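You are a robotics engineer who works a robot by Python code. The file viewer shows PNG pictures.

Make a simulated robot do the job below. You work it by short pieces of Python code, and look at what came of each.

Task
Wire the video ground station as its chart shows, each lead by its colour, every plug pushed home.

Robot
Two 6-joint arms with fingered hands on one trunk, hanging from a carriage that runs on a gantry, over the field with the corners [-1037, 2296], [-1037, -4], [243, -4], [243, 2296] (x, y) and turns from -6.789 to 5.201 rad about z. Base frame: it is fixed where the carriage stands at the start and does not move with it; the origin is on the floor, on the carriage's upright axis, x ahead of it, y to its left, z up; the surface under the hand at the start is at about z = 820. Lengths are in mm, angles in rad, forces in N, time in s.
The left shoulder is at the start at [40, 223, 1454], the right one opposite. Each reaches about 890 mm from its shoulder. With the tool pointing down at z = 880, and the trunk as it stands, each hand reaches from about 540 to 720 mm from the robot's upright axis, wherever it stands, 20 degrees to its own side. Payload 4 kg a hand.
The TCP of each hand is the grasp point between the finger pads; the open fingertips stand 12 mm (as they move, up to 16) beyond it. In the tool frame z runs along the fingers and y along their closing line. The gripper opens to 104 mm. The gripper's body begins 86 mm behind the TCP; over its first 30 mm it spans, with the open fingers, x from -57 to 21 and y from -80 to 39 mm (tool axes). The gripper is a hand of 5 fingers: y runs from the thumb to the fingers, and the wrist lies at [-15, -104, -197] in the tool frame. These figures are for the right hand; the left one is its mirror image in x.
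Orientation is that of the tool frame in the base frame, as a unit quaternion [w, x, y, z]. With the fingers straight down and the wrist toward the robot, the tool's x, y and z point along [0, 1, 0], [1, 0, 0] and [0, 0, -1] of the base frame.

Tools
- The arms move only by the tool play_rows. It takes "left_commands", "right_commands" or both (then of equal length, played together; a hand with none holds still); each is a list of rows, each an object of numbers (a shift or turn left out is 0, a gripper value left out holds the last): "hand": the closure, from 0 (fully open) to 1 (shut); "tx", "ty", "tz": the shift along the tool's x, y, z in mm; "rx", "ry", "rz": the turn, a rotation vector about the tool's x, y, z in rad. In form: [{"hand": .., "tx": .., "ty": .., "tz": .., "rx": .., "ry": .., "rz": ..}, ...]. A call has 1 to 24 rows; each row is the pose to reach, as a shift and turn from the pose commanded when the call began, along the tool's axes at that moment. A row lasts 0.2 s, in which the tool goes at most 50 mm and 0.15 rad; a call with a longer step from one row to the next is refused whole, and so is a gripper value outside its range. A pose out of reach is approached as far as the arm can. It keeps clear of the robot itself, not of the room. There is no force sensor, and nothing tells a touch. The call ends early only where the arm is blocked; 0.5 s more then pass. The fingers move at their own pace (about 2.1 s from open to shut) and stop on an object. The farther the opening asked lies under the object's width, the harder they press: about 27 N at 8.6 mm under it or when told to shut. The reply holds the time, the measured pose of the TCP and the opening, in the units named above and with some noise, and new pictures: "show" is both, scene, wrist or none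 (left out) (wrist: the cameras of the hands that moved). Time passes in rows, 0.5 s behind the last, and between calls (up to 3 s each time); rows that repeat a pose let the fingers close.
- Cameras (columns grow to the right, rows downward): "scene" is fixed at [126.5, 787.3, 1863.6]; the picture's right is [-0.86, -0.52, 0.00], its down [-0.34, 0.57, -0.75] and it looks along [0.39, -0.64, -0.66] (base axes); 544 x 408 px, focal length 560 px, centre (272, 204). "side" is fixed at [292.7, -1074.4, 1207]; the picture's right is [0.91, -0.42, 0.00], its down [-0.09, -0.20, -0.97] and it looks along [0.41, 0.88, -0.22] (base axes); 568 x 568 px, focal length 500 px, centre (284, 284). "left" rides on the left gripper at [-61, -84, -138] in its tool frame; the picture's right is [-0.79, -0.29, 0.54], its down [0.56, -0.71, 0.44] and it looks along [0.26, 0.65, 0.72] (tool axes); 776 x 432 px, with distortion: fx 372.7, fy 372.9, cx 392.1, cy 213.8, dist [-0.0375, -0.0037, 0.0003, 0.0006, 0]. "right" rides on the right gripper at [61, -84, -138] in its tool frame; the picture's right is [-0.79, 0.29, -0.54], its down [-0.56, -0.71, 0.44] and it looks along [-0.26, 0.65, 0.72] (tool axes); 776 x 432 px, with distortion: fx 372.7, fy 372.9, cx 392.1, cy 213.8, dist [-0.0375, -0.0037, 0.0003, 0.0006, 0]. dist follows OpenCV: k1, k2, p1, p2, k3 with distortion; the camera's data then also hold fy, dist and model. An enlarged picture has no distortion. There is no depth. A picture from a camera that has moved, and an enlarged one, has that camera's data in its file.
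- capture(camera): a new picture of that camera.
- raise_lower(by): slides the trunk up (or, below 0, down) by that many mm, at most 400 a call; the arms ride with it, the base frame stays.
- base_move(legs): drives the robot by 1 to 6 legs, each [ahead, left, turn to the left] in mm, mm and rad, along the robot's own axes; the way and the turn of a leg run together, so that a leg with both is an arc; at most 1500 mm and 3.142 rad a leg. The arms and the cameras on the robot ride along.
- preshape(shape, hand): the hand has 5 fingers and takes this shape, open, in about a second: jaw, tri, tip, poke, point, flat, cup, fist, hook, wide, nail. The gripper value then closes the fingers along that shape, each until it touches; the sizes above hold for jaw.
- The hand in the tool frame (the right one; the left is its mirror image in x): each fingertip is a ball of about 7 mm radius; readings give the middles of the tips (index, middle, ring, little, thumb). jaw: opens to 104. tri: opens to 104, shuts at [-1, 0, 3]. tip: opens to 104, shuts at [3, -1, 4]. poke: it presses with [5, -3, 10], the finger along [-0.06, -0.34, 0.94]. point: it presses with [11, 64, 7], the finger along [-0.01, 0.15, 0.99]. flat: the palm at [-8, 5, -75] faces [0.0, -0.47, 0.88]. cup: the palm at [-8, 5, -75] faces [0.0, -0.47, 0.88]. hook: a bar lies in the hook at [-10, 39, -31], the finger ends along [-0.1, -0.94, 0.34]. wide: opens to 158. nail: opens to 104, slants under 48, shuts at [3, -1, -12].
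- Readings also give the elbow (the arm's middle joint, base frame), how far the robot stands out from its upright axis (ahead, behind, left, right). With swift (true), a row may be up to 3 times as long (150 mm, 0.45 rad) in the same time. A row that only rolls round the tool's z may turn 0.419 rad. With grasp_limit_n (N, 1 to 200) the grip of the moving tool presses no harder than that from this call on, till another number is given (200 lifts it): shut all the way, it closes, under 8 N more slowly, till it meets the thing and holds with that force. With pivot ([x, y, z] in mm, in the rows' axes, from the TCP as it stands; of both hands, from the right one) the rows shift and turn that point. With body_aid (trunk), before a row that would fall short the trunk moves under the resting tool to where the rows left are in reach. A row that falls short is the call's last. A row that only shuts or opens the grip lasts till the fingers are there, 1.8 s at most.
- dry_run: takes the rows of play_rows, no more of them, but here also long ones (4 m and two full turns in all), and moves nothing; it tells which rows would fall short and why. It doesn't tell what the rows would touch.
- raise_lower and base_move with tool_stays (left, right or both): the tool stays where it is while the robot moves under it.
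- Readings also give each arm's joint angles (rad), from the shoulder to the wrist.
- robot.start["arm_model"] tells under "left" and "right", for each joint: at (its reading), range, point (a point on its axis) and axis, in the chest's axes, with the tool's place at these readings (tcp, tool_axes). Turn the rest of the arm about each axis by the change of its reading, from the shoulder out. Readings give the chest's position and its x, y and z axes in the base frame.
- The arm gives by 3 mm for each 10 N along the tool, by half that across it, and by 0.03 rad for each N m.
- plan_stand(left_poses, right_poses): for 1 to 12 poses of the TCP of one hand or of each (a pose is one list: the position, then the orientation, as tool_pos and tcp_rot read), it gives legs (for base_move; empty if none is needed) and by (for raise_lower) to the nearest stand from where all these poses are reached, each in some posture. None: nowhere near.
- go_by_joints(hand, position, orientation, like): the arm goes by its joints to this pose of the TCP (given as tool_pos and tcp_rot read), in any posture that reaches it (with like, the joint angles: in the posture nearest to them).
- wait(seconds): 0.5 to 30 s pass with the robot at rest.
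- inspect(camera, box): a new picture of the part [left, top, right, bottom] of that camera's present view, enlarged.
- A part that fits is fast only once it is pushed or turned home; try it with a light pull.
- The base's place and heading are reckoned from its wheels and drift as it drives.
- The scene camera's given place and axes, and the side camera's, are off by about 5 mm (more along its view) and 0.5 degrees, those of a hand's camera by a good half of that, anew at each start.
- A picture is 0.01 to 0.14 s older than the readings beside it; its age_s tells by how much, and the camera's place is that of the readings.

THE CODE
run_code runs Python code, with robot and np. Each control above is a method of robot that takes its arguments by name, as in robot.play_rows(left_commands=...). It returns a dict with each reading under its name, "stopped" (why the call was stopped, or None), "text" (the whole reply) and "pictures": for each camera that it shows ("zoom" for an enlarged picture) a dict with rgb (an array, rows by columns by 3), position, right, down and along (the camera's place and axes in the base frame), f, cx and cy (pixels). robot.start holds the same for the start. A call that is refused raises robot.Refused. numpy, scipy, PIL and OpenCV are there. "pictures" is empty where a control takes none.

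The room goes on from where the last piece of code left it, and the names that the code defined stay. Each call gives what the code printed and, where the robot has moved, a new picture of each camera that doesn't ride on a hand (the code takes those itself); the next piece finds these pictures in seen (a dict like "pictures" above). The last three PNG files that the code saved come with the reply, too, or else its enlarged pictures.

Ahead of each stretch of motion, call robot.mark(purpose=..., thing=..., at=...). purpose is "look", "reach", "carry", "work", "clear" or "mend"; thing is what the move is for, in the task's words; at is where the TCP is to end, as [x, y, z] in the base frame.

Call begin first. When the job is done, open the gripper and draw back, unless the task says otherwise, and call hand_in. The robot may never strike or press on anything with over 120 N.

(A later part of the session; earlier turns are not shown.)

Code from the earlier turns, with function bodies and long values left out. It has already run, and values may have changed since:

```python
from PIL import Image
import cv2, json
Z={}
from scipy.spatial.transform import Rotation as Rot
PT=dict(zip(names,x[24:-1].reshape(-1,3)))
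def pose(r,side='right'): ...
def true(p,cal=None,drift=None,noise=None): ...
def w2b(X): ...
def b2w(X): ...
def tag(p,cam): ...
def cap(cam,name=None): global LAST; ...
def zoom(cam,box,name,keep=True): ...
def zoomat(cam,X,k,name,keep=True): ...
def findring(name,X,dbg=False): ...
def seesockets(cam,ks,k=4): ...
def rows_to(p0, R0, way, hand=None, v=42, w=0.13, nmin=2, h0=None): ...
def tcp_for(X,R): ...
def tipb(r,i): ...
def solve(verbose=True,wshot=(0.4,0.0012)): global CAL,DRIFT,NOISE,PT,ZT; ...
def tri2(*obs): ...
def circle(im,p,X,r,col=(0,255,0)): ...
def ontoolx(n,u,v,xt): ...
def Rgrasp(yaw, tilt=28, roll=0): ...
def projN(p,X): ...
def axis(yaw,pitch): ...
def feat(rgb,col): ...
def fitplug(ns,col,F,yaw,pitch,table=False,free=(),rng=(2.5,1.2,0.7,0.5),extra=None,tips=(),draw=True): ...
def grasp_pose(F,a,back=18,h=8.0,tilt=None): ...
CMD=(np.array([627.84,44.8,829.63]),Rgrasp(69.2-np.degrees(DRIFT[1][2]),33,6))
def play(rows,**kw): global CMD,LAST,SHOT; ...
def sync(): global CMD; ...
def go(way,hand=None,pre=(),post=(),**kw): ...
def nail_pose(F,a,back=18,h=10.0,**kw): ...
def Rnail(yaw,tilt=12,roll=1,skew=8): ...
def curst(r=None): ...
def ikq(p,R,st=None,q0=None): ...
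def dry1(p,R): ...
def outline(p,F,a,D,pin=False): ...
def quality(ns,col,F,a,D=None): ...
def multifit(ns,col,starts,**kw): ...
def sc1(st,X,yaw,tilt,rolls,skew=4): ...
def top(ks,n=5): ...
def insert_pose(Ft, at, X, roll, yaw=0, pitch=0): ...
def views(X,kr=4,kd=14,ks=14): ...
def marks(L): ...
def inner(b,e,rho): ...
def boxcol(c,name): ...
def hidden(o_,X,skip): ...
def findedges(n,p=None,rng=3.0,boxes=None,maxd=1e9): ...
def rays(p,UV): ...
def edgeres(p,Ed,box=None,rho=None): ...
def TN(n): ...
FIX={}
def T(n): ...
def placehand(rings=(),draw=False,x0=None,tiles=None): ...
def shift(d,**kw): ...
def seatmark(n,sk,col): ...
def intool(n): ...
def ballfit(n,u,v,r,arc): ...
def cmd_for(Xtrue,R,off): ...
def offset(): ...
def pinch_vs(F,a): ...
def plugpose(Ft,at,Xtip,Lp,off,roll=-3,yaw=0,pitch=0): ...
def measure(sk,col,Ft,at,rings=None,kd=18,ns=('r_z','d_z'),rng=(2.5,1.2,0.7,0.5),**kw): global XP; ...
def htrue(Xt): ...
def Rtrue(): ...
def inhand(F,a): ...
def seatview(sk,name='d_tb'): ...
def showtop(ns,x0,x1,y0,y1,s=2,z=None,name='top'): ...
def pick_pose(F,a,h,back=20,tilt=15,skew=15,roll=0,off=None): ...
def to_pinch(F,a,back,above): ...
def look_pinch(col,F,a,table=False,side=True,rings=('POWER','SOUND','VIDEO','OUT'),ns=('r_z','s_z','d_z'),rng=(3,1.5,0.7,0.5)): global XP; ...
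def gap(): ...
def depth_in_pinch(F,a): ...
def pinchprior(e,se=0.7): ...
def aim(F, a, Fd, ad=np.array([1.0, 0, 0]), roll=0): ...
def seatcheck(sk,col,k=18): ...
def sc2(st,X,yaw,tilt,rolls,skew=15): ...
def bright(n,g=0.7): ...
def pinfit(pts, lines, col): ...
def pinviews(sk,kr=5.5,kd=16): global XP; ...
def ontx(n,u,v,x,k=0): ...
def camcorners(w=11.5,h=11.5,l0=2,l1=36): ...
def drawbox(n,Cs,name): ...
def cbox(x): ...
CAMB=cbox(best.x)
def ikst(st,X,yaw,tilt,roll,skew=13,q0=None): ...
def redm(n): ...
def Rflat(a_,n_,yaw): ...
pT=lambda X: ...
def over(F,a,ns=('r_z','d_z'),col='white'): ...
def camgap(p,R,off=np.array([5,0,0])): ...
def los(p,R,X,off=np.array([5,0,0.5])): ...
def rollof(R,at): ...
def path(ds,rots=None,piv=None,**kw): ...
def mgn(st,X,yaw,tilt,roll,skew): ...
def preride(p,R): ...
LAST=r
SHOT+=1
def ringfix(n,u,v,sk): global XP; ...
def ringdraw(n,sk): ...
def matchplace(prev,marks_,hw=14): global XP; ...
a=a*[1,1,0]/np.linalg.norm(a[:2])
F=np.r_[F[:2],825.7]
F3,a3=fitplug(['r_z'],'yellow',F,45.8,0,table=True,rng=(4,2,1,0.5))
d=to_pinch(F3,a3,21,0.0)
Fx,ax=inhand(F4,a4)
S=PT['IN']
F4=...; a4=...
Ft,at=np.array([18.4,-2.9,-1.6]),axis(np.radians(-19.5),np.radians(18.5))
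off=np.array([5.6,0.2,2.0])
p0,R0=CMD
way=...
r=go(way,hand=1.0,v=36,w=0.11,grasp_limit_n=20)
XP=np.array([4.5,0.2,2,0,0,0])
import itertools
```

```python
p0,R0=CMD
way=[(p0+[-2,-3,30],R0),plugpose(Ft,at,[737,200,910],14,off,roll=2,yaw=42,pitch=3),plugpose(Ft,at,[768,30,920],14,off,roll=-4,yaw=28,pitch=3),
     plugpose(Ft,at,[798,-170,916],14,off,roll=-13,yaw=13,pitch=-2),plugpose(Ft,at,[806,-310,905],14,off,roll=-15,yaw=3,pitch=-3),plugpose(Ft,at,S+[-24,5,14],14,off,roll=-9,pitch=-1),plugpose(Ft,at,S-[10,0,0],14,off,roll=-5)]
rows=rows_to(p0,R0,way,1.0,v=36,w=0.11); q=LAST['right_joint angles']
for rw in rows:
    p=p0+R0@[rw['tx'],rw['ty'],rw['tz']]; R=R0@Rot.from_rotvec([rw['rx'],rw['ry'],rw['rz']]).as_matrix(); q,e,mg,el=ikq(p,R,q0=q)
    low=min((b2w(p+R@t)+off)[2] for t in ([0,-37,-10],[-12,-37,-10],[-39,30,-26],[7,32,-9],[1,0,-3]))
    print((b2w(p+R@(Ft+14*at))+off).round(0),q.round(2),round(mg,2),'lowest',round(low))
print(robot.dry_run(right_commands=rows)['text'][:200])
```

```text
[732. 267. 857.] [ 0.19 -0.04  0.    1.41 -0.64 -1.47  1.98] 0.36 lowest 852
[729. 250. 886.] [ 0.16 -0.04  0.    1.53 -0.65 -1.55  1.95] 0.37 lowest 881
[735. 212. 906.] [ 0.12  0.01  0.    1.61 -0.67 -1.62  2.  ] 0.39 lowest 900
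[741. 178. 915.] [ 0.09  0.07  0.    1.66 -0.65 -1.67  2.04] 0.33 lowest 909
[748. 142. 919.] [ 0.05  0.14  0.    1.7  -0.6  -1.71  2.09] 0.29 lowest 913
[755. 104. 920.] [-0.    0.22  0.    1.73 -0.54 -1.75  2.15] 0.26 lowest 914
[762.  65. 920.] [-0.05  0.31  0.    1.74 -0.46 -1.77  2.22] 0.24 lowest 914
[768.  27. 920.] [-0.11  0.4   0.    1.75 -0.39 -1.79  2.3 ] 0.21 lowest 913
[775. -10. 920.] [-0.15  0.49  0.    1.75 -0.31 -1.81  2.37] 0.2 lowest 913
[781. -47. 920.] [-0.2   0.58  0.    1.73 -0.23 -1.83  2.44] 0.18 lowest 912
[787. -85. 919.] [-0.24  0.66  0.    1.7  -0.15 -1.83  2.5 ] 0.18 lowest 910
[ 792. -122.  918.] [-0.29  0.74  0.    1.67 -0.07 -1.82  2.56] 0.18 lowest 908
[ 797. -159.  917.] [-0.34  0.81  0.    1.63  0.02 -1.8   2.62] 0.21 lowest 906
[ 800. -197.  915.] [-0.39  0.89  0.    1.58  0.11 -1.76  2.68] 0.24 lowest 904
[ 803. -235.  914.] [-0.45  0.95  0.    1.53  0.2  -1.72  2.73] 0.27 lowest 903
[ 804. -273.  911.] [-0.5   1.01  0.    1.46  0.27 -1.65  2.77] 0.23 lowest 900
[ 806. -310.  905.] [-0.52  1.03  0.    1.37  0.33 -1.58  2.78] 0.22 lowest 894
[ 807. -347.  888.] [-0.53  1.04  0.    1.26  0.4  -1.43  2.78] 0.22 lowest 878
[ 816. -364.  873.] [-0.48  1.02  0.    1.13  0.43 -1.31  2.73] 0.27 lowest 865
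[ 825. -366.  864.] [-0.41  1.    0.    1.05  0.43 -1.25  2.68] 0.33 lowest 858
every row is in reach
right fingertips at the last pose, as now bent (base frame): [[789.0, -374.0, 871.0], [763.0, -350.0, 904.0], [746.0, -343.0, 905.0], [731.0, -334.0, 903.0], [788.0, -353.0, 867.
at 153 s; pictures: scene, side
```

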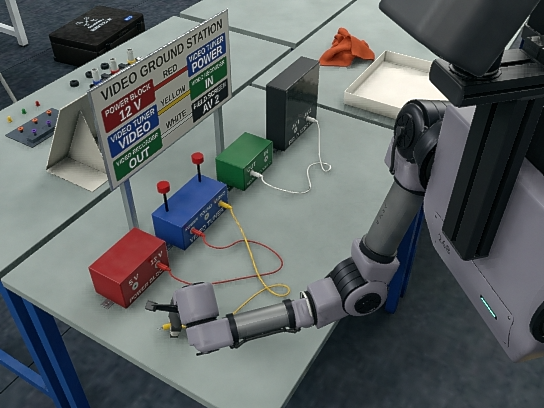

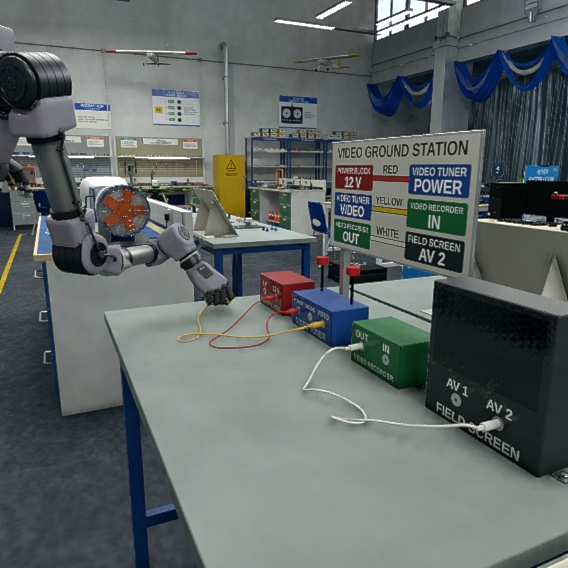

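```python
r=go(way,hand=1.0,v=36,w=0.11,grasp_limit_n=20)
cap('right','r'); XP=np.array([4.5,0.2,2,0,0,0])
pinviews('IN',kr=5,kd=20); ringdraw('r_p','IN')
```

```text
20 rows
t 158.0 stopped None pos [788.8, -365.9, 854.7] rot [0.07, 0.971, -0.15, 0.174] open 5.4 
 tips [6.8, 8.3, -12.1] [-0.7, -11.9, -13.0] q [-0.41, 0.995, 0.0, 1.051, 0.426, -1.253, 2.677] base [98.4, 134.8, 0.803] chest [102.3, 132.2, 1359.8]
 measured - commanded [-0.24  0.26  0.71] [-0.05  0.05  0.03]
hand view off by [1.73 0.55 2.18] [-0.07 -0.04  0.27] at TCP [2.23 0.21 2.26] +- [0.33 0.54 0.59] rings []
   {'greenx1z1': (3, 0.02), 'greeny0z1': (8, -0.03), 'greenx0y0': (7, -1.03), 'blackx1y1': (11, -0.02)}
r_p ring [ 81.8 191.2] expected ball [246.1 214.3] face [387.6 228.1] boot end [795.1 267.7]
d_p ring [428.7 254.9] expected ball [326.5 276.2] face [237.1 293.8] boot end [-43.  348.7]
expected tip - socket [-12.4    0.36  -0.41] axis [1.   0.01 0.  ]
at 158 s; pictures: scene, side, r.png, d_p.png, r_p.png
```

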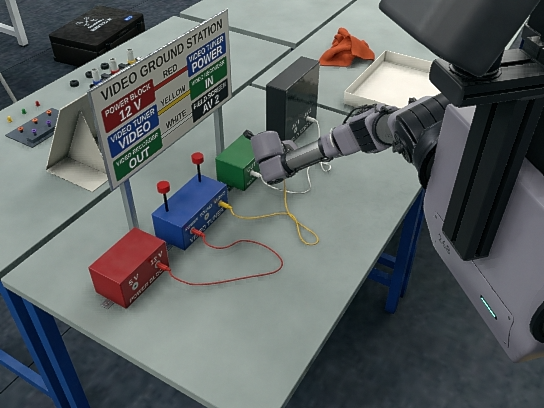

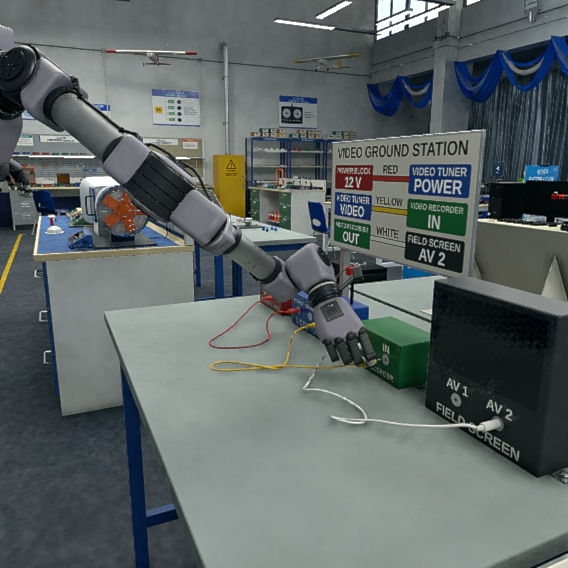

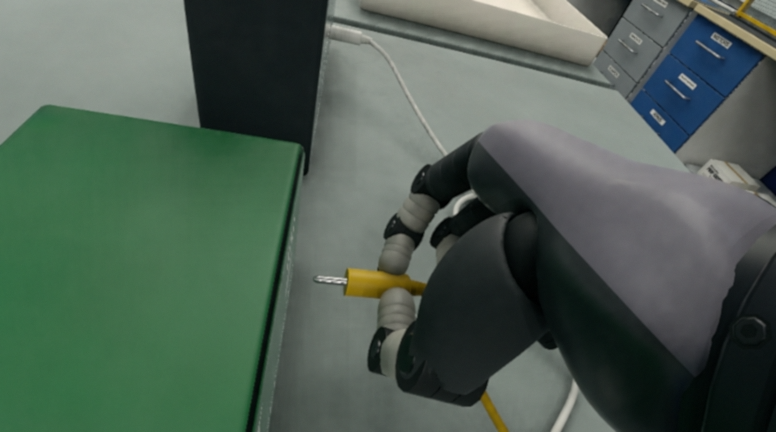

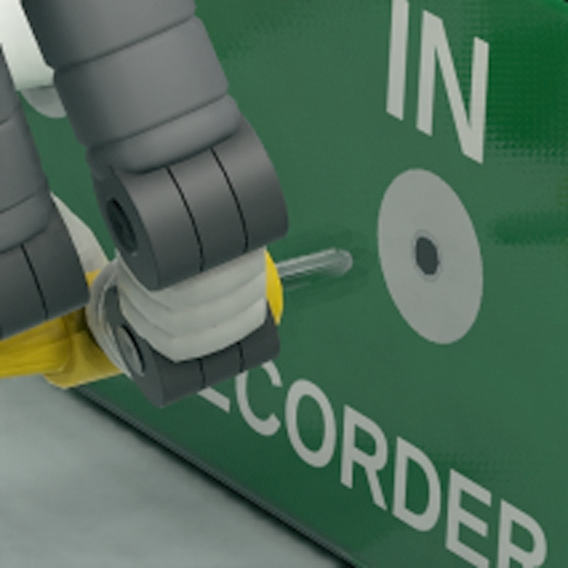

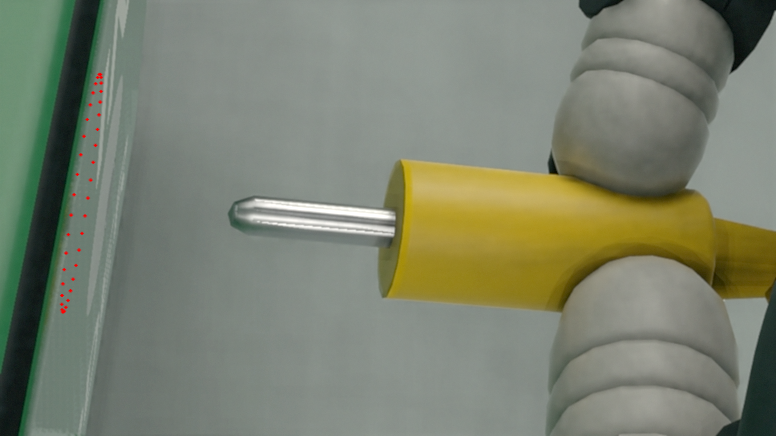

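```python
im=Z['r_p']['rgb'][40:350,50:170].astype('f4'); im=np.clip((im-np.percentile(im,25))/(np.percentile(im,99.8)-np.percentile(im,25))*255,0,255).astype('u1')
Image.fromarray(cv2.resize(im,None,fx=6,fy=3,interpolation=cv2.INTER_CUBIC)).save('r_e.png')
ringfix('r_p',103,196,'IN')
Fh,ah=pinfit([('r_p',247,214,12.4),('r_p',395,229,0),('d_p',339,262,12.4)],[('r_p',765,263),('d_p',95,327),('d_p',285,274)],'yellow'); Ft,at=inhand(Fh,ah)
over(Fh,ah,('r_p','d_p'),'yellow'); ringdraw('r_p','IN'); ringdraw('d_p','IN')
```

```text
moved by [ 1.8  -0.13  0.19] now [3.53 0.42 2.37]
face [ 810.26 -365.15  864.09] yaw 2.3 pitch 2.7 residuals [-0.2 -0.2  0.6  0.4 -0.5 -0.4 -0.2 -0.2  0.8] TIP - SOCKET [-10.79   0.96   0.92]
 in hand: face [18.36 -3.07 -2.17] tilt 15.5 skew -20.8; pinch: behind face 20.2, above axis 4.5, left of axis 1.1
at 158 s; pictures: r_e.png, r_p.png, d_p.png
```

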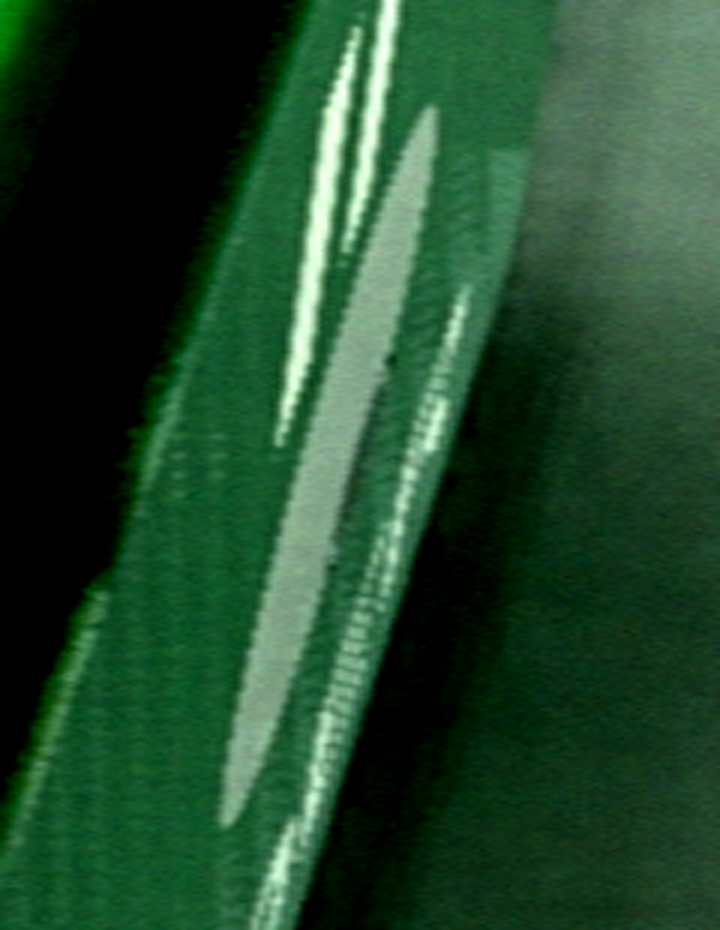

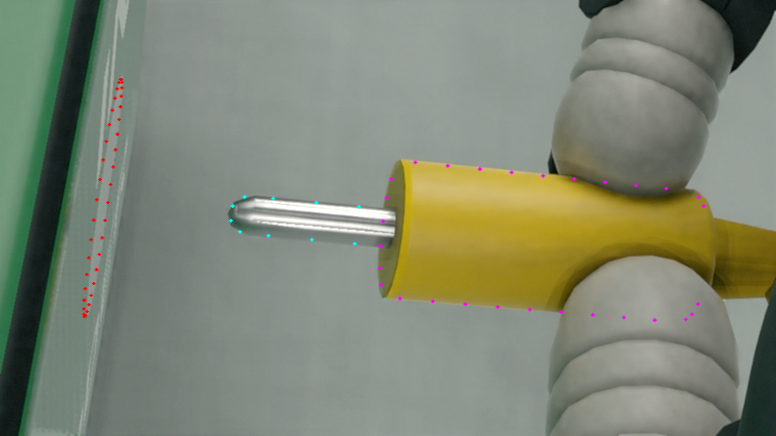

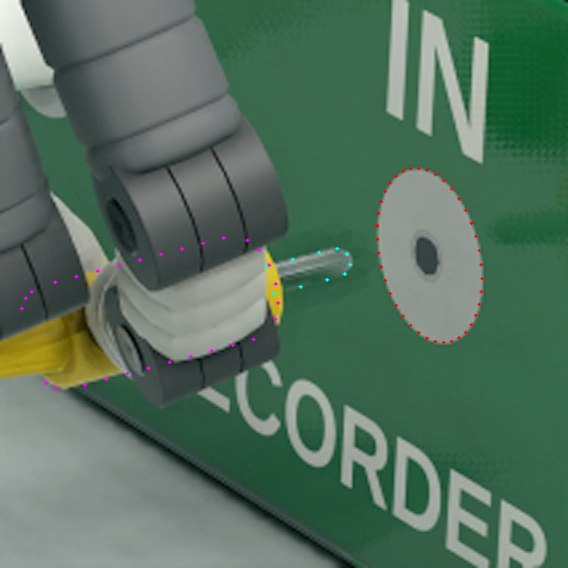

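```python
ringfix('r_p',104.7,195.5,'IN')
Fh,ah=pinfit([('r_p',247,214,12.4),('r_p',395,229,0),('d_p',339,262,12.4)],[('r_p',765,263),('d_p',95,327),('d_p',285,274)],'yellow'); Ft,at=inhand(Fh,ah)
XPb=XP.copy(); print('offset',offset())
p1,R1=aim(Fh,ah,S-[14+3,0.0,-0.1],axis(0,np.radians(0.7)))
r=go([(p1,R1)],hand=1.0,v=5,w=0.04,nmin=3,grasp_limit_n=20)
pinviews('IN',kr=5,kd=20); XP=XPb.copy(); FIX[('r',SHOT)]=XPb.copy()
matchplace('r',[(298,146,2,903),(48,108,2,903),(345,35,2,864),(368,40,2,864),(200,126,2,903),(362,8,2,822),(590,62,2,822)])
print('expected tip - socket',htrue(Ft+14*at)-S,offset())
im=Z['d_p']['rgb'][205:325,310:470].astype('f4'); im=np.clip((im-np.percentile(im,1))/(np.percentile(im,99.5)-np.percentile(im,1))*255,0,255).astype('u1')
Image.fromarray(cv2.resize(im,None,fx=5,fy=5,interpolation=cv2.INTER_CUBIC)).save('d_e.png')
over(htrue(Ft),Rtrue()@at,('r_p','d_p'),'yellow')
```

```text
moved by [ 0.13  0.05 -0.03] now [3.67 0.47 2.34]
face [ 810.36 -365.1   864.07] yaw 2.3 pitch 2.7 residuals [-0.2 -0.2  0.6  0.4 -0.5 -0.4 -0.2 -0.2  0.8] TIP - SOCKET [-10.68   1.01   0.89]
 in hand: face [18.34 -3.07 -2.18] tilt 15.6 skew -20.8; pinch: behind face 20.2, above axis 4.5, left of axis 1.1
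offset [5.12 0.21 1.68]
3 rows
t 159.2 stopped None pos [796.1, -365.9, 855.0] rot [0.076, 0.97, -0.168, 0.156] open 6.3 
 tips [6.8, 8.3, -12.1] [0.1, -11.7, -12.9] q [-0.272, 0.962, 0.0, 0.935, 0.394, -1.295, 2.58] base [98.4, 134.8, 0.803] chest [102.4, 132.2, 1359.8]
 measured - commanded [-0.38  0.02  0.54] [-0.08 -0.06  0.06]
hand view off by [ 5.37 -0.1   0.83] [-0.08 -0.03 -0.11] at TCP [ 5.27 -0.23  0.93] +- [0.11 0.39 0.41] rings []
   {'greenx0z1': (15, 0.01), 'blackx0y1': (12, -0.09), 'greenx1z1': (4, 0.15), 'greeny0z1': (7, -0.04), 'blackx1y1': (13, -0.06)}
r_p ring [231.8 209.1] expected ball [283.7 214.4] face [425.1 227.8] boot end [825.5 265.7]
d_p ring [428.7 254.9] expected ball [397.5 264.3] face [307.9 282.2] boot end [ 27.3 338.1]
expected tip - socket [-2.86 -0.15 -0.35] axis [ 1.   -0.01  0.01]
placed [2.73 1.62 4.56] [ 0.25 -0.04  0.74] [0.31 0.33 0.4 ] res [  0.1  -1.5  -0.5   0.4 -10.9  -0.9  -2.5   0.9  19.6   0.3   0.6  -0.1   0.8   0.6] [0.55, 1.0, 0.98, 0.98, 0.62, 1.0, 0.86]
expected tip - socket [-4.15  2.2   2.87] [3.97 2.13 4.29]
at 159 s; pictures: scene, side, d_e.png, r_p.png, d_p.png
```

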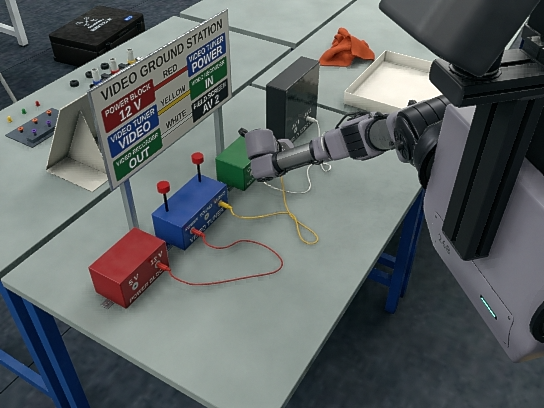

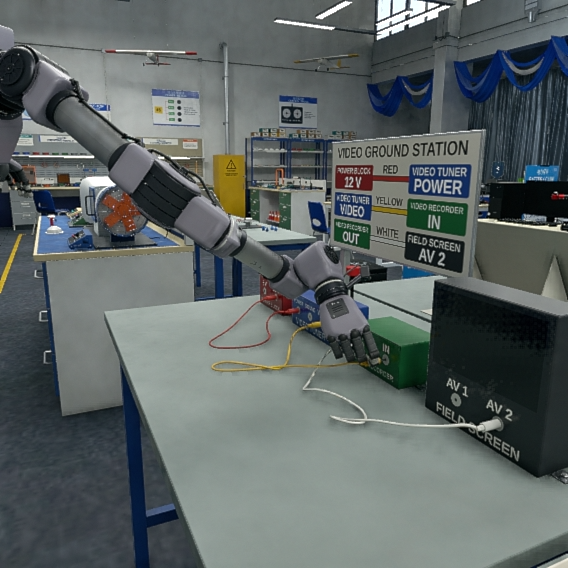

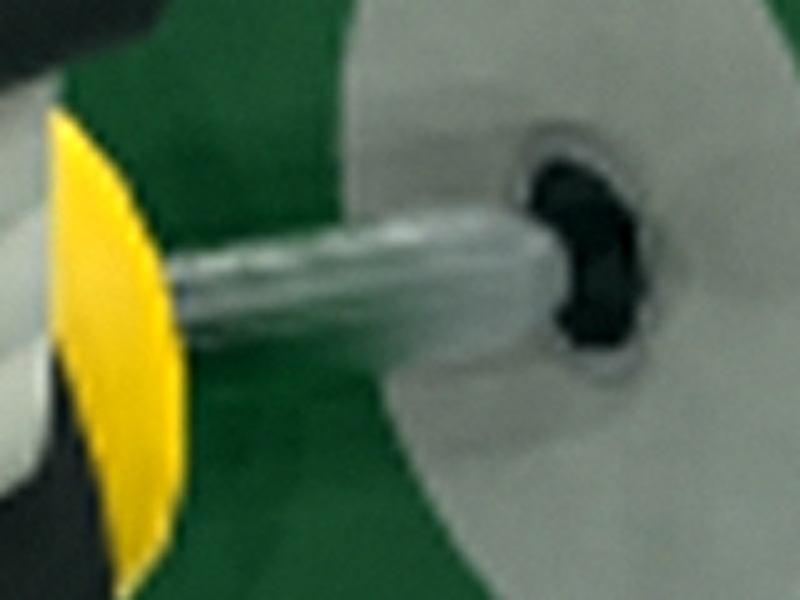

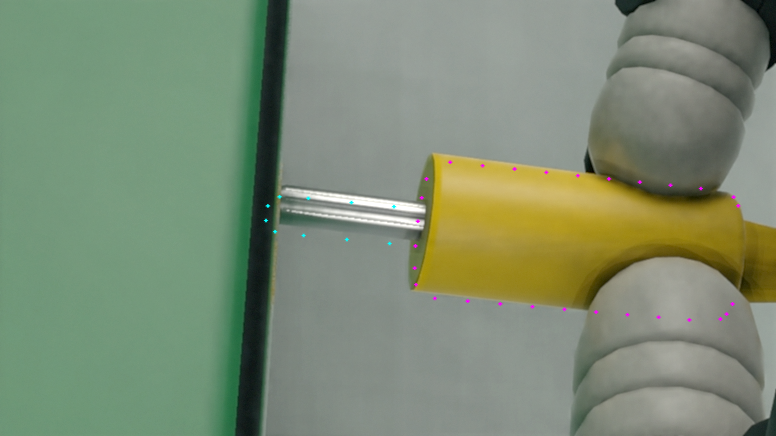

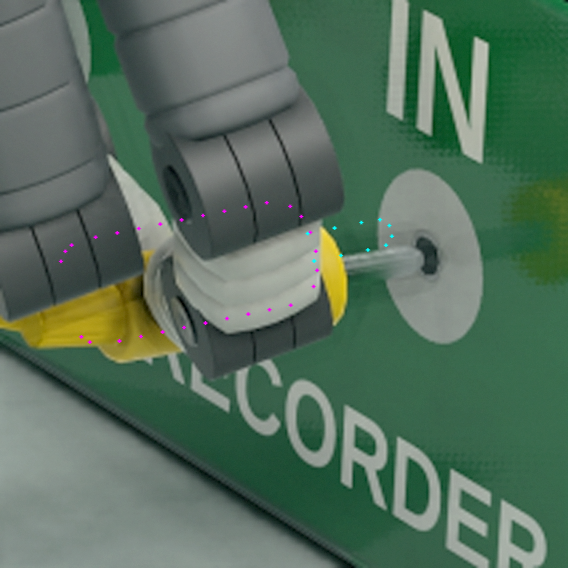

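```python
XP=np.r_[5.37,-0.1,0.83,np.radians([-0.08,-0.03,-0.11])]; FIX[('r',SHOT)]=XP.copy()
Fh,ah=pinfit([('r_p',425,221,0),('d_p',409,261,12.4)],[('r_p',285,204),('r_p',765,262),('d_p',150,306),('d_p',45,322),('d_p',350,268)],'yellow'); Ft,at=inhand(Fh,ah)
over(Fh,ah,('r_p','d_p'),'yellow')
```

```text
face [ 818.71 -365.87  864.02] yaw -2.4 pitch 0.2 residuals [ 0.5  0.1 -0.6 -0.5  0.  -0.  -0.6  0.2  1.1] TIP - SOCKET [-2.32 -0.91  0.22]
 in hand: face [19.13 -2.93 -2.63] tilt 16.4 skew -18.9; pinch: behind face 20.8, above axis 3.6, left of axis 0.6
at 159 s; pictures: r_p.png, d_p.png
```

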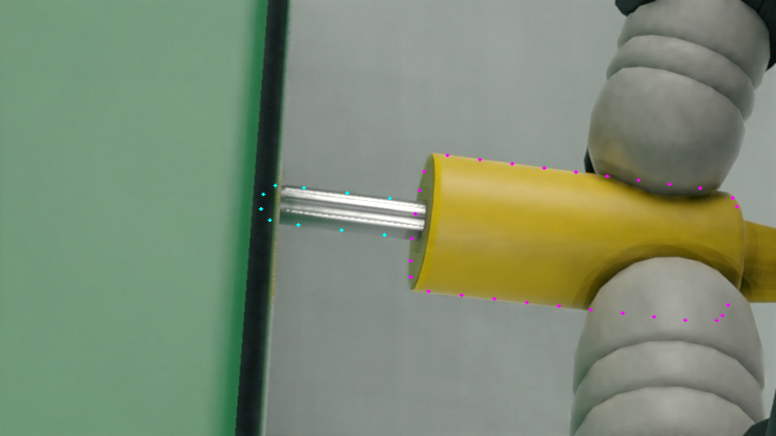

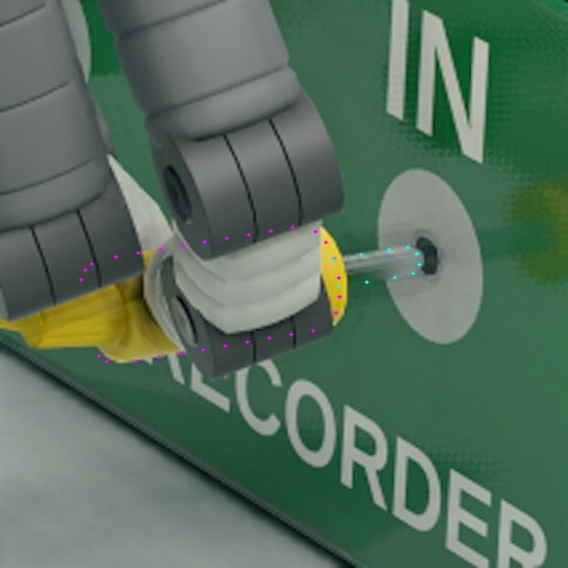

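```python
robot.mark(purpose='work',thing='yellow plug pushed home in VIDEO RECORDER IN',at=[float(v) for v in CMD[0]+[21,0,0]])
piv=Ft+14*at
ds=[(0.5,1.0,-.1),(3,1.0,-.1),(5.6,.8,.3),(8.2,.6,.8),(10.8,.5,1.3),(13.4,.5,1.7),(16,.5,2.0),(18.6,.5,2.2),(20.5,.5,2.4)]
r=path(ds,rots=[(0,0,2.4)]*len(ds),piv=piv,grasp_limit_n=20)
seatview('IN'); zoomat('right',S-[16,0,0],4,'r_g',False); bright('r_g')
```

```text
t 161.4 stopped None pos [811.0, -367.8, 854.5] rot [0.074, 0.973, -0.154, 0.155] open 5.3 
 tips [6.3, 7.8, -13.2] [-2.4, -10.1, -13.3] q [-0.155, 0.939, 0.0, 0.812, 0.33, -1.243, 2.482] base [98.3, 134.8, 0.803] chest [99.5, 131.5, 1361.6]
 measured - commanded [-5.87 -1.07 -2.36] [-0.07  0.19 -0.7 ]
at 161 s; pictures: scene, side, d_tb.png, r_g.png
```

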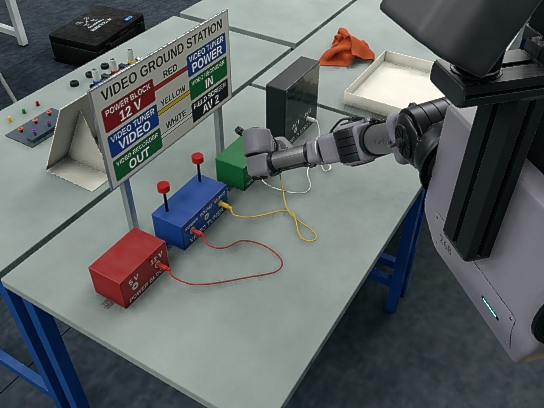

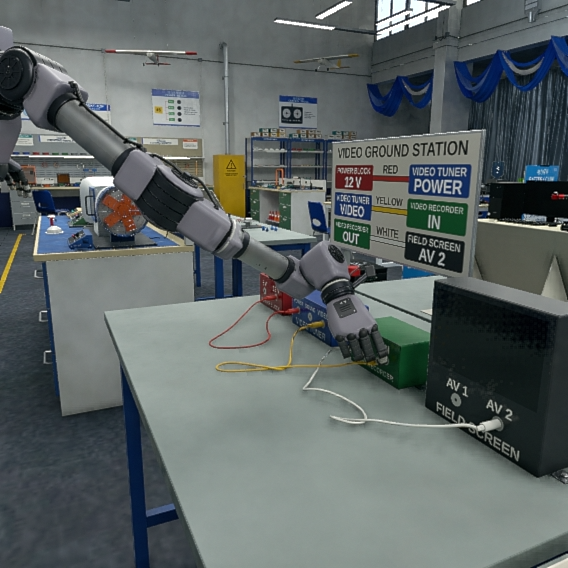

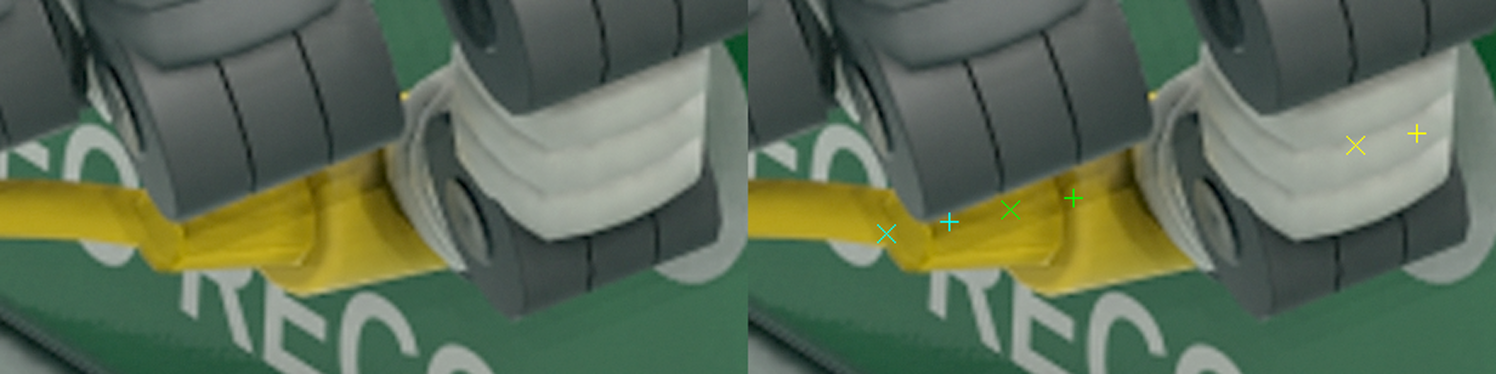

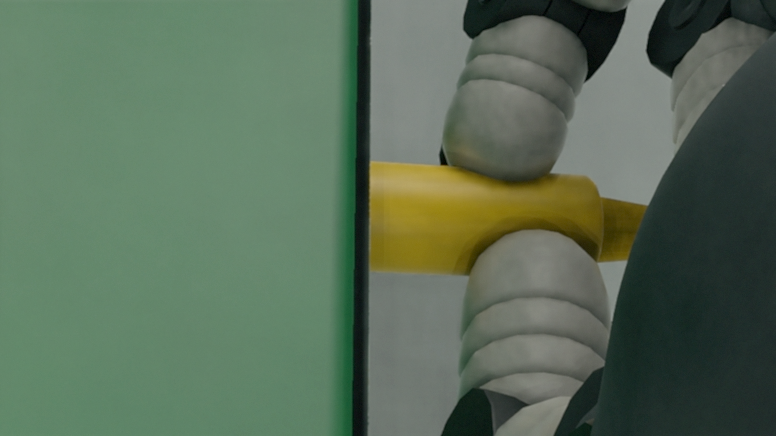

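```python
r=path([(2.4,0,.4),(4.8,.1,.7),(7,.2,.9),(8.3,.2,1.0)],grasp_limit_n=20)
seatview('IN'); zoomat('right',S-[16,0,0],4,'r_g',False); bright('r_g')
```

```text
t 162.4 stopped None pos [818.0, -366.9, 855.5] rot [0.071, 0.974, -0.151, 0.155] open 5.3 
 tips [6.3, 7.8, -13.2] [-2.5, -9.7, -13.8] q [-0.089, 0.925, 0.0, 0.742, 0.297, -1.22, 2.442] base [98.3, 134.8, 0.803] chest [99.0, 131.5, 1361.6]
 measured - commanded [-7.17 -0.37 -2.36] [ 0.22  0.18 -0.29]
at 162 s; pictures: scene, side, d_tb.png, r_g.png
```

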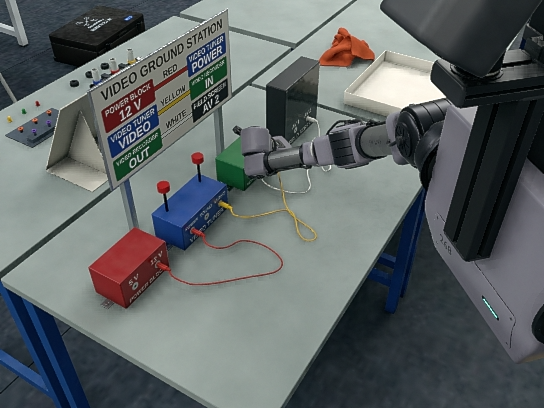

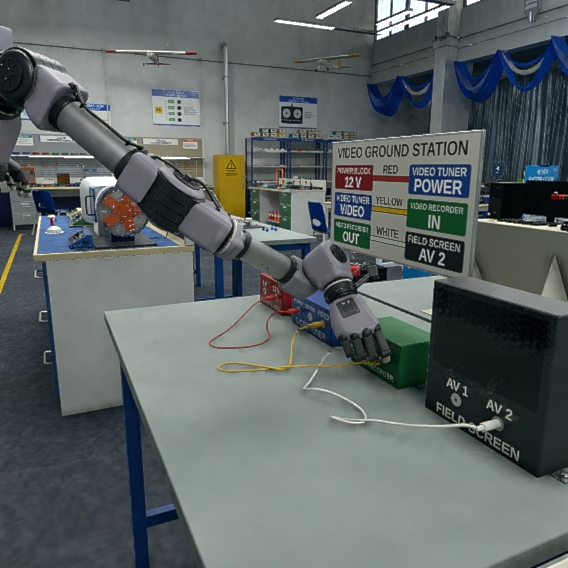

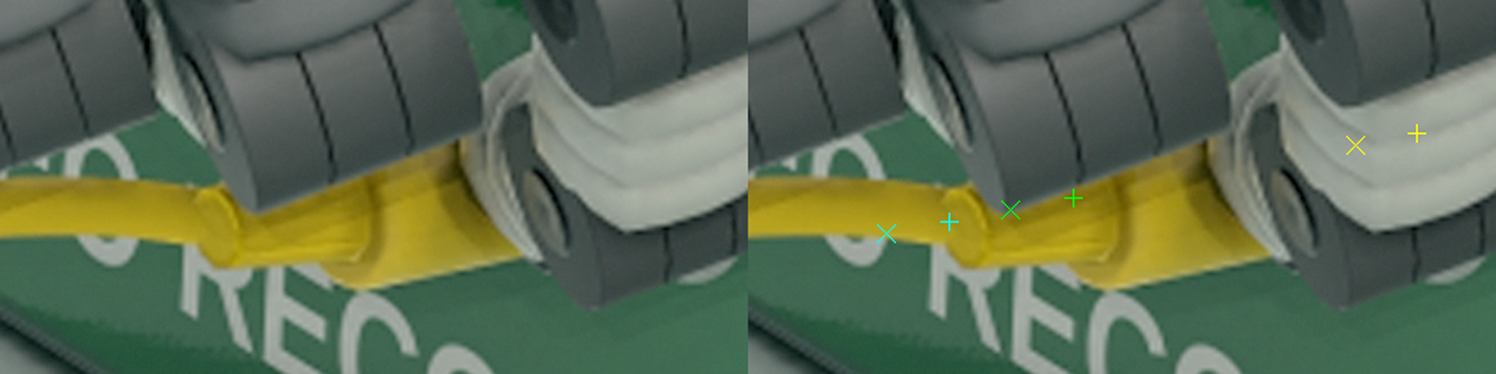

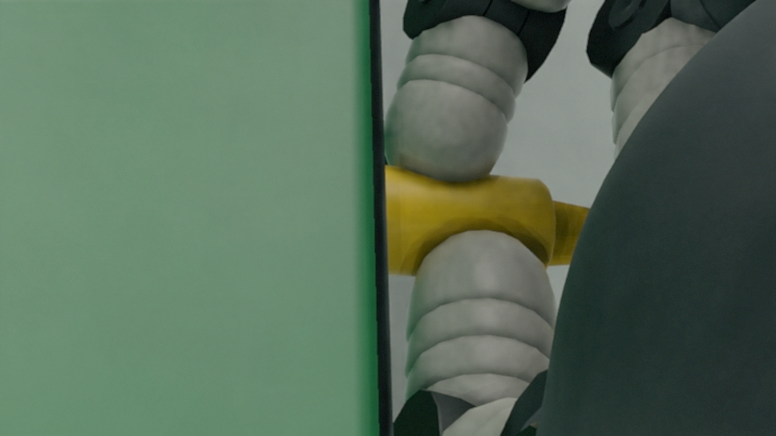

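```python
robot.mark(purpose='work',thing='last press and light pull on the yellow plug in IN',at=[float(v) for v in CMD[0]+[-13.3,-0.4,-2.6]])
r=path([(1.3,0,.1),(-4,-.1,-.9),(-9.5,-.3,-1.9),(-13.3,-.4,-2.6)],grasp_limit_n=20)
seatview('IN')
```

```text
t 163.6 stopped None pos [815.0, -365.3, 856.5] rot [0.071, 0.974, -0.147, 0.16] open 4.0 
 tips [7.7, 7.6, -12.1] [-1.9, -10.5, -12.8] q [-0.178, 0.942, 0.0, 0.836, 0.339, -1.237, 2.496] base [98.6, 134.8, 0.805] chest [101.8, 132.4, 1359.8]
 measured - commanded [3.13 1.63 1.24] [ 0.07 -0.34  0.2 ]
at 164 s; pictures: scene, side, d_tb.png
```

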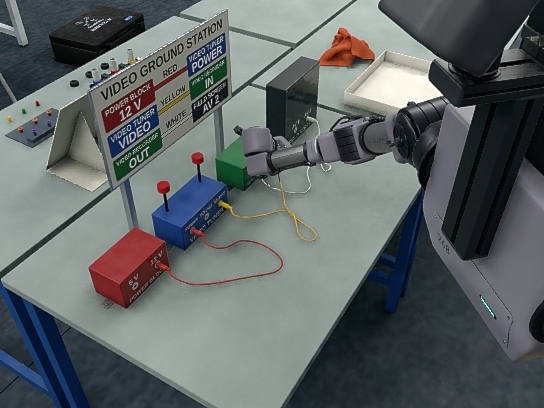

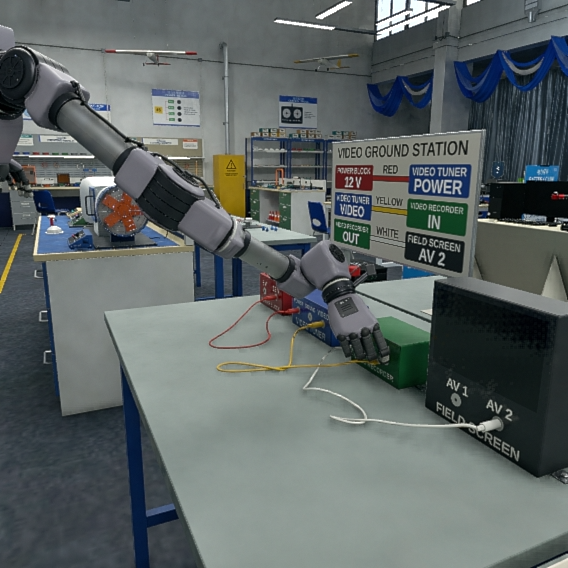

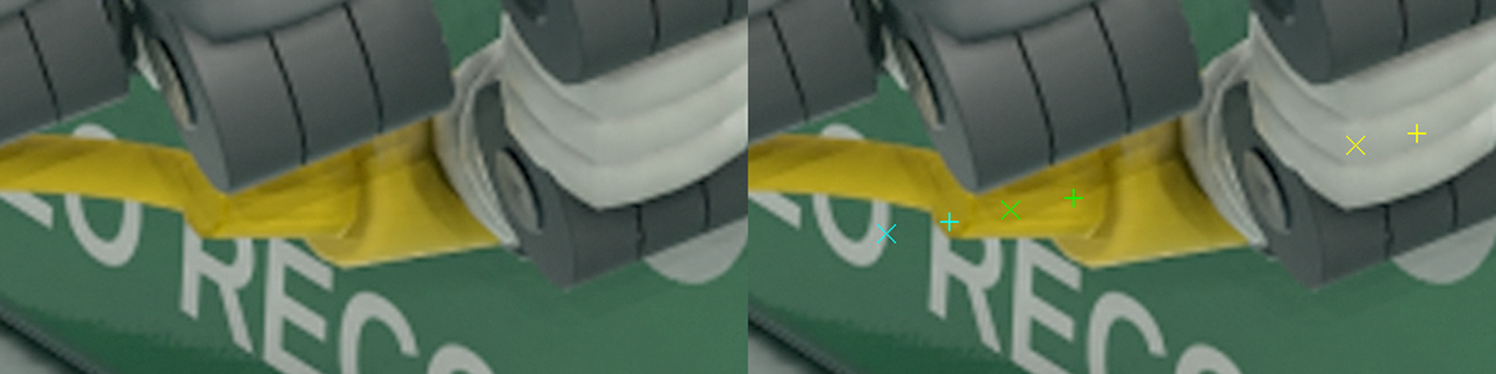

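```python
p0,R0=CMD
for X,rv in [([-30,8,52],(-6,2,0)),([-60,-10,110],(-16,6,0)),([-60,-40,130],(-16,8,0)),([-75,-70,130],(-16,8,-4)),([-75,-70,130],(-22,10,-4))]:
    p=p0+X; R=Rot.from_rotvec(np.radians(rv)).as_matrix()@R0; q,e,mg,el=ikq(p,R); print(p.round(0),rv,q.round(2),round(mg,2),round(e,4),'camera',[(b2w(p+R@c)).round(0) for c in CAMB[[3]]])
```

```text
[ 782. -359.  907.] (-6, 2, 0) [-0.6   1.16  0.    1.27  0.57 -1.43  2.77] 0.23 0.0003 camera [array([ 843., -237., 1049.])]
[ 752. -377.  965.] (-16, 6, 0) [-0.72  1.2   0.    1.48  0.6  -1.71  2.89] 0.11 0.2328 camera [array([ 822., -233., 1080.])]
[ 752. -407.  985.] (-16, 8, 0) [-1.08  1.58  0.    1.58  1.05 -1.49  3.  ] 0.0 0.4328 camera [array([ 826., -263., 1097.])]
[ 737. -437.  985.] (-16, 8, -4) [-1.15  1.59  0.    1.54  1.12 -1.43  3.  ] 0.0 0.4669 camera [array([ 820., -298., 1097.])]
[ 737. -437.  985.] (-22, 10, -4) [-1.15  1.6   0.    1.41  1.07 -1.39  3.  ] 0.0 0.0778 camera [array([ 824., -287., 1079.])]
at 164 s; pictures: none, as the robot has not moved
```

```python
def pathmargin(way):
    rows=rows_to(p0,R0,way,None,v=30,w=0.11); q=LAST['right_joint angles']; m=9
    for rw in rows:
        p=p0+R0@[rw['tx'],rw['ty'],rw['tz']]; R=R0@Rot.from_rotvec([rw['rx'],rw['ry'],rw['rz']]).as_matrix(); q,e,mg,el=ikq(p,R,q0=q); m=min(m,mg if e<2e-3 else -e)
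    return round(float(m),2),q.round(2),len(rows)
RV=lambda rv:Rot.from_rotvec(np.radians(rv)).as_matrix()@R0
out=[]
for X in ([-60,-10,95],[-60,-50,95],[-70,-80,85],[-50,-40,110],[-70,-110,90]):
  for rv in itertools.product((-14,-22,-30),(0,6),(-6,4)):
    way=[(p0+[1,0,11],R0),(p0+[-24,4,48],RV(np.array(rv)*0.35)),(p0+X,RV(rv))]; out.append((*pathmargin(way),X,rv))
out.sort(key=lambda t:-t[0])
for o_ in out[:12]: print(o_)
```

```text
(0.35, array([-0.45,  1.  ,  0.  ,  0.9 ,  0.14, -1.53,  2.65]), 8, [-70, -110, 90], (-30, 6, -6))
(0.33, array([-0.44,  0.98,  0.  ,  0.98,  0.12, -1.62,  2.66]), 7, [-70, -80, 85], (-30, 6, -6))
(0.3, array([-0.41,  0.99,  0.  ,  1.05,  0.11, -1.71,  2.65]), 7, [-60, -50, 95], (-30, 6, -6))
(0.29, array([-0.65,  1.07,  0.  ,  1.23,  0.19, -1.62,  2.71]), 7, [-60, -50, 95], (-30, 6, 4))
(0.28, array([-0.66,  1.12,  0.  ,  1.27,  0.24, -1.66,  2.72]), 7, [-50, -40, 110], (-30, 6, 4))
(0.28, array([-0.65,  1.13,  0.  ,  1.04,  0.45, -1.47,  2.72]), 8, [-70, -110, 90], (-22, 6, -6))
(0.27, array([-0.57,  1.03,  0.  ,  1.3 ,  0.13, -1.74,  2.68]), 7, [-60, -10, 95], (-30, 6, 4))
(0.27, array([-0.68,  1.06,  0.  ,  1.15,  0.18, -1.53,  2.73]), 7, [-70, -80, 85], (-30, 6, 4))
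(0.27, array([-0.71,  1.08,  0.  ,  1.09,  0.22, -1.45,  2.73]), 8, [-70, -110, 90], (-30, 6, 4))
(0.26, array([-0.4 ,  1.02,  0.  ,  1.08,  0.13, -1.75,  2.63]), 7, [-50, -40, 110], (-30, 6, -6))
(0.25, array([-0.6 ,  1.14,  0.  ,  1.19,  0.43, -1.64,  2.75]), 6, [-60, -50, 95], (-22, 6, -6))
(0.25, array([-0.63,  1.12,  0.  ,  1.12,  0.43, -1.55,  2.75]), 7, [-70, -80, 85], (-22, 6, -6))
at 164 s; pictures: none, as the robot has not moved
```

```python
rv=np.array([-24,6,-2]); way=[(p0+[1,0,11],R0),(p0+[-24,4,48],RV(rv*0.35)),(p0+[-62,-15,98],RV(rv))]; print(pathmargin(way))
robot.mark(purpose='clear',thing='yellow plug in IN; job finished',at=[float(v) for v in way[-1][0]])
r=go(way,hand=lambda i,n:0.79 if i<3 else 0.0,pre=[{'hand':0.79}],post=[0.0],v=26,w=0.11)
print(r['right_opening'])
ims=[]
for sk,col in [('12V','red'),('POWER','red'),('VIDEO','yellow'),('OUT','white'),('IN','yellow'),('AV2','white')]:
    seatcheck(sk,col); ims.append(np.array(Image.open('seat_'+sk+'.png').convert('RGB')))
Image.fromarray(np.vstack(ims[:3])).save('final_a.png'); Image.fromarray(np.vstack(ims[3:])).save('final_b.png')
zoom('side',[190,130,568,508],'final_c')
```

```text
(0.22, array([-0.63,  1.13,  0.  ,  1.33,  0.38, -1.73,  2.78]), 6)
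8 rows
t 166.7 stopped None pos [751.6, -380.7, 954.6] rot [0.282, 0.942, -0.125, 0.133] open 90.8 
 tips [9.8, 50.8, 4.1] [0.6, -54.1, 2.9] q [-0.625, 1.134, 0.0, 1.325, 0.38, -1.724, 2.78] base [98.4, 134.8, 0.803] chest [101.9, 131.8, 1360.8]
 measured - commanded [1.73 1.23 1.34] [ 0.14 -0.08  0.08]
90.8
at 171 s; pictures: scene, side, final_a.png, final_b.png, final_c.png
```

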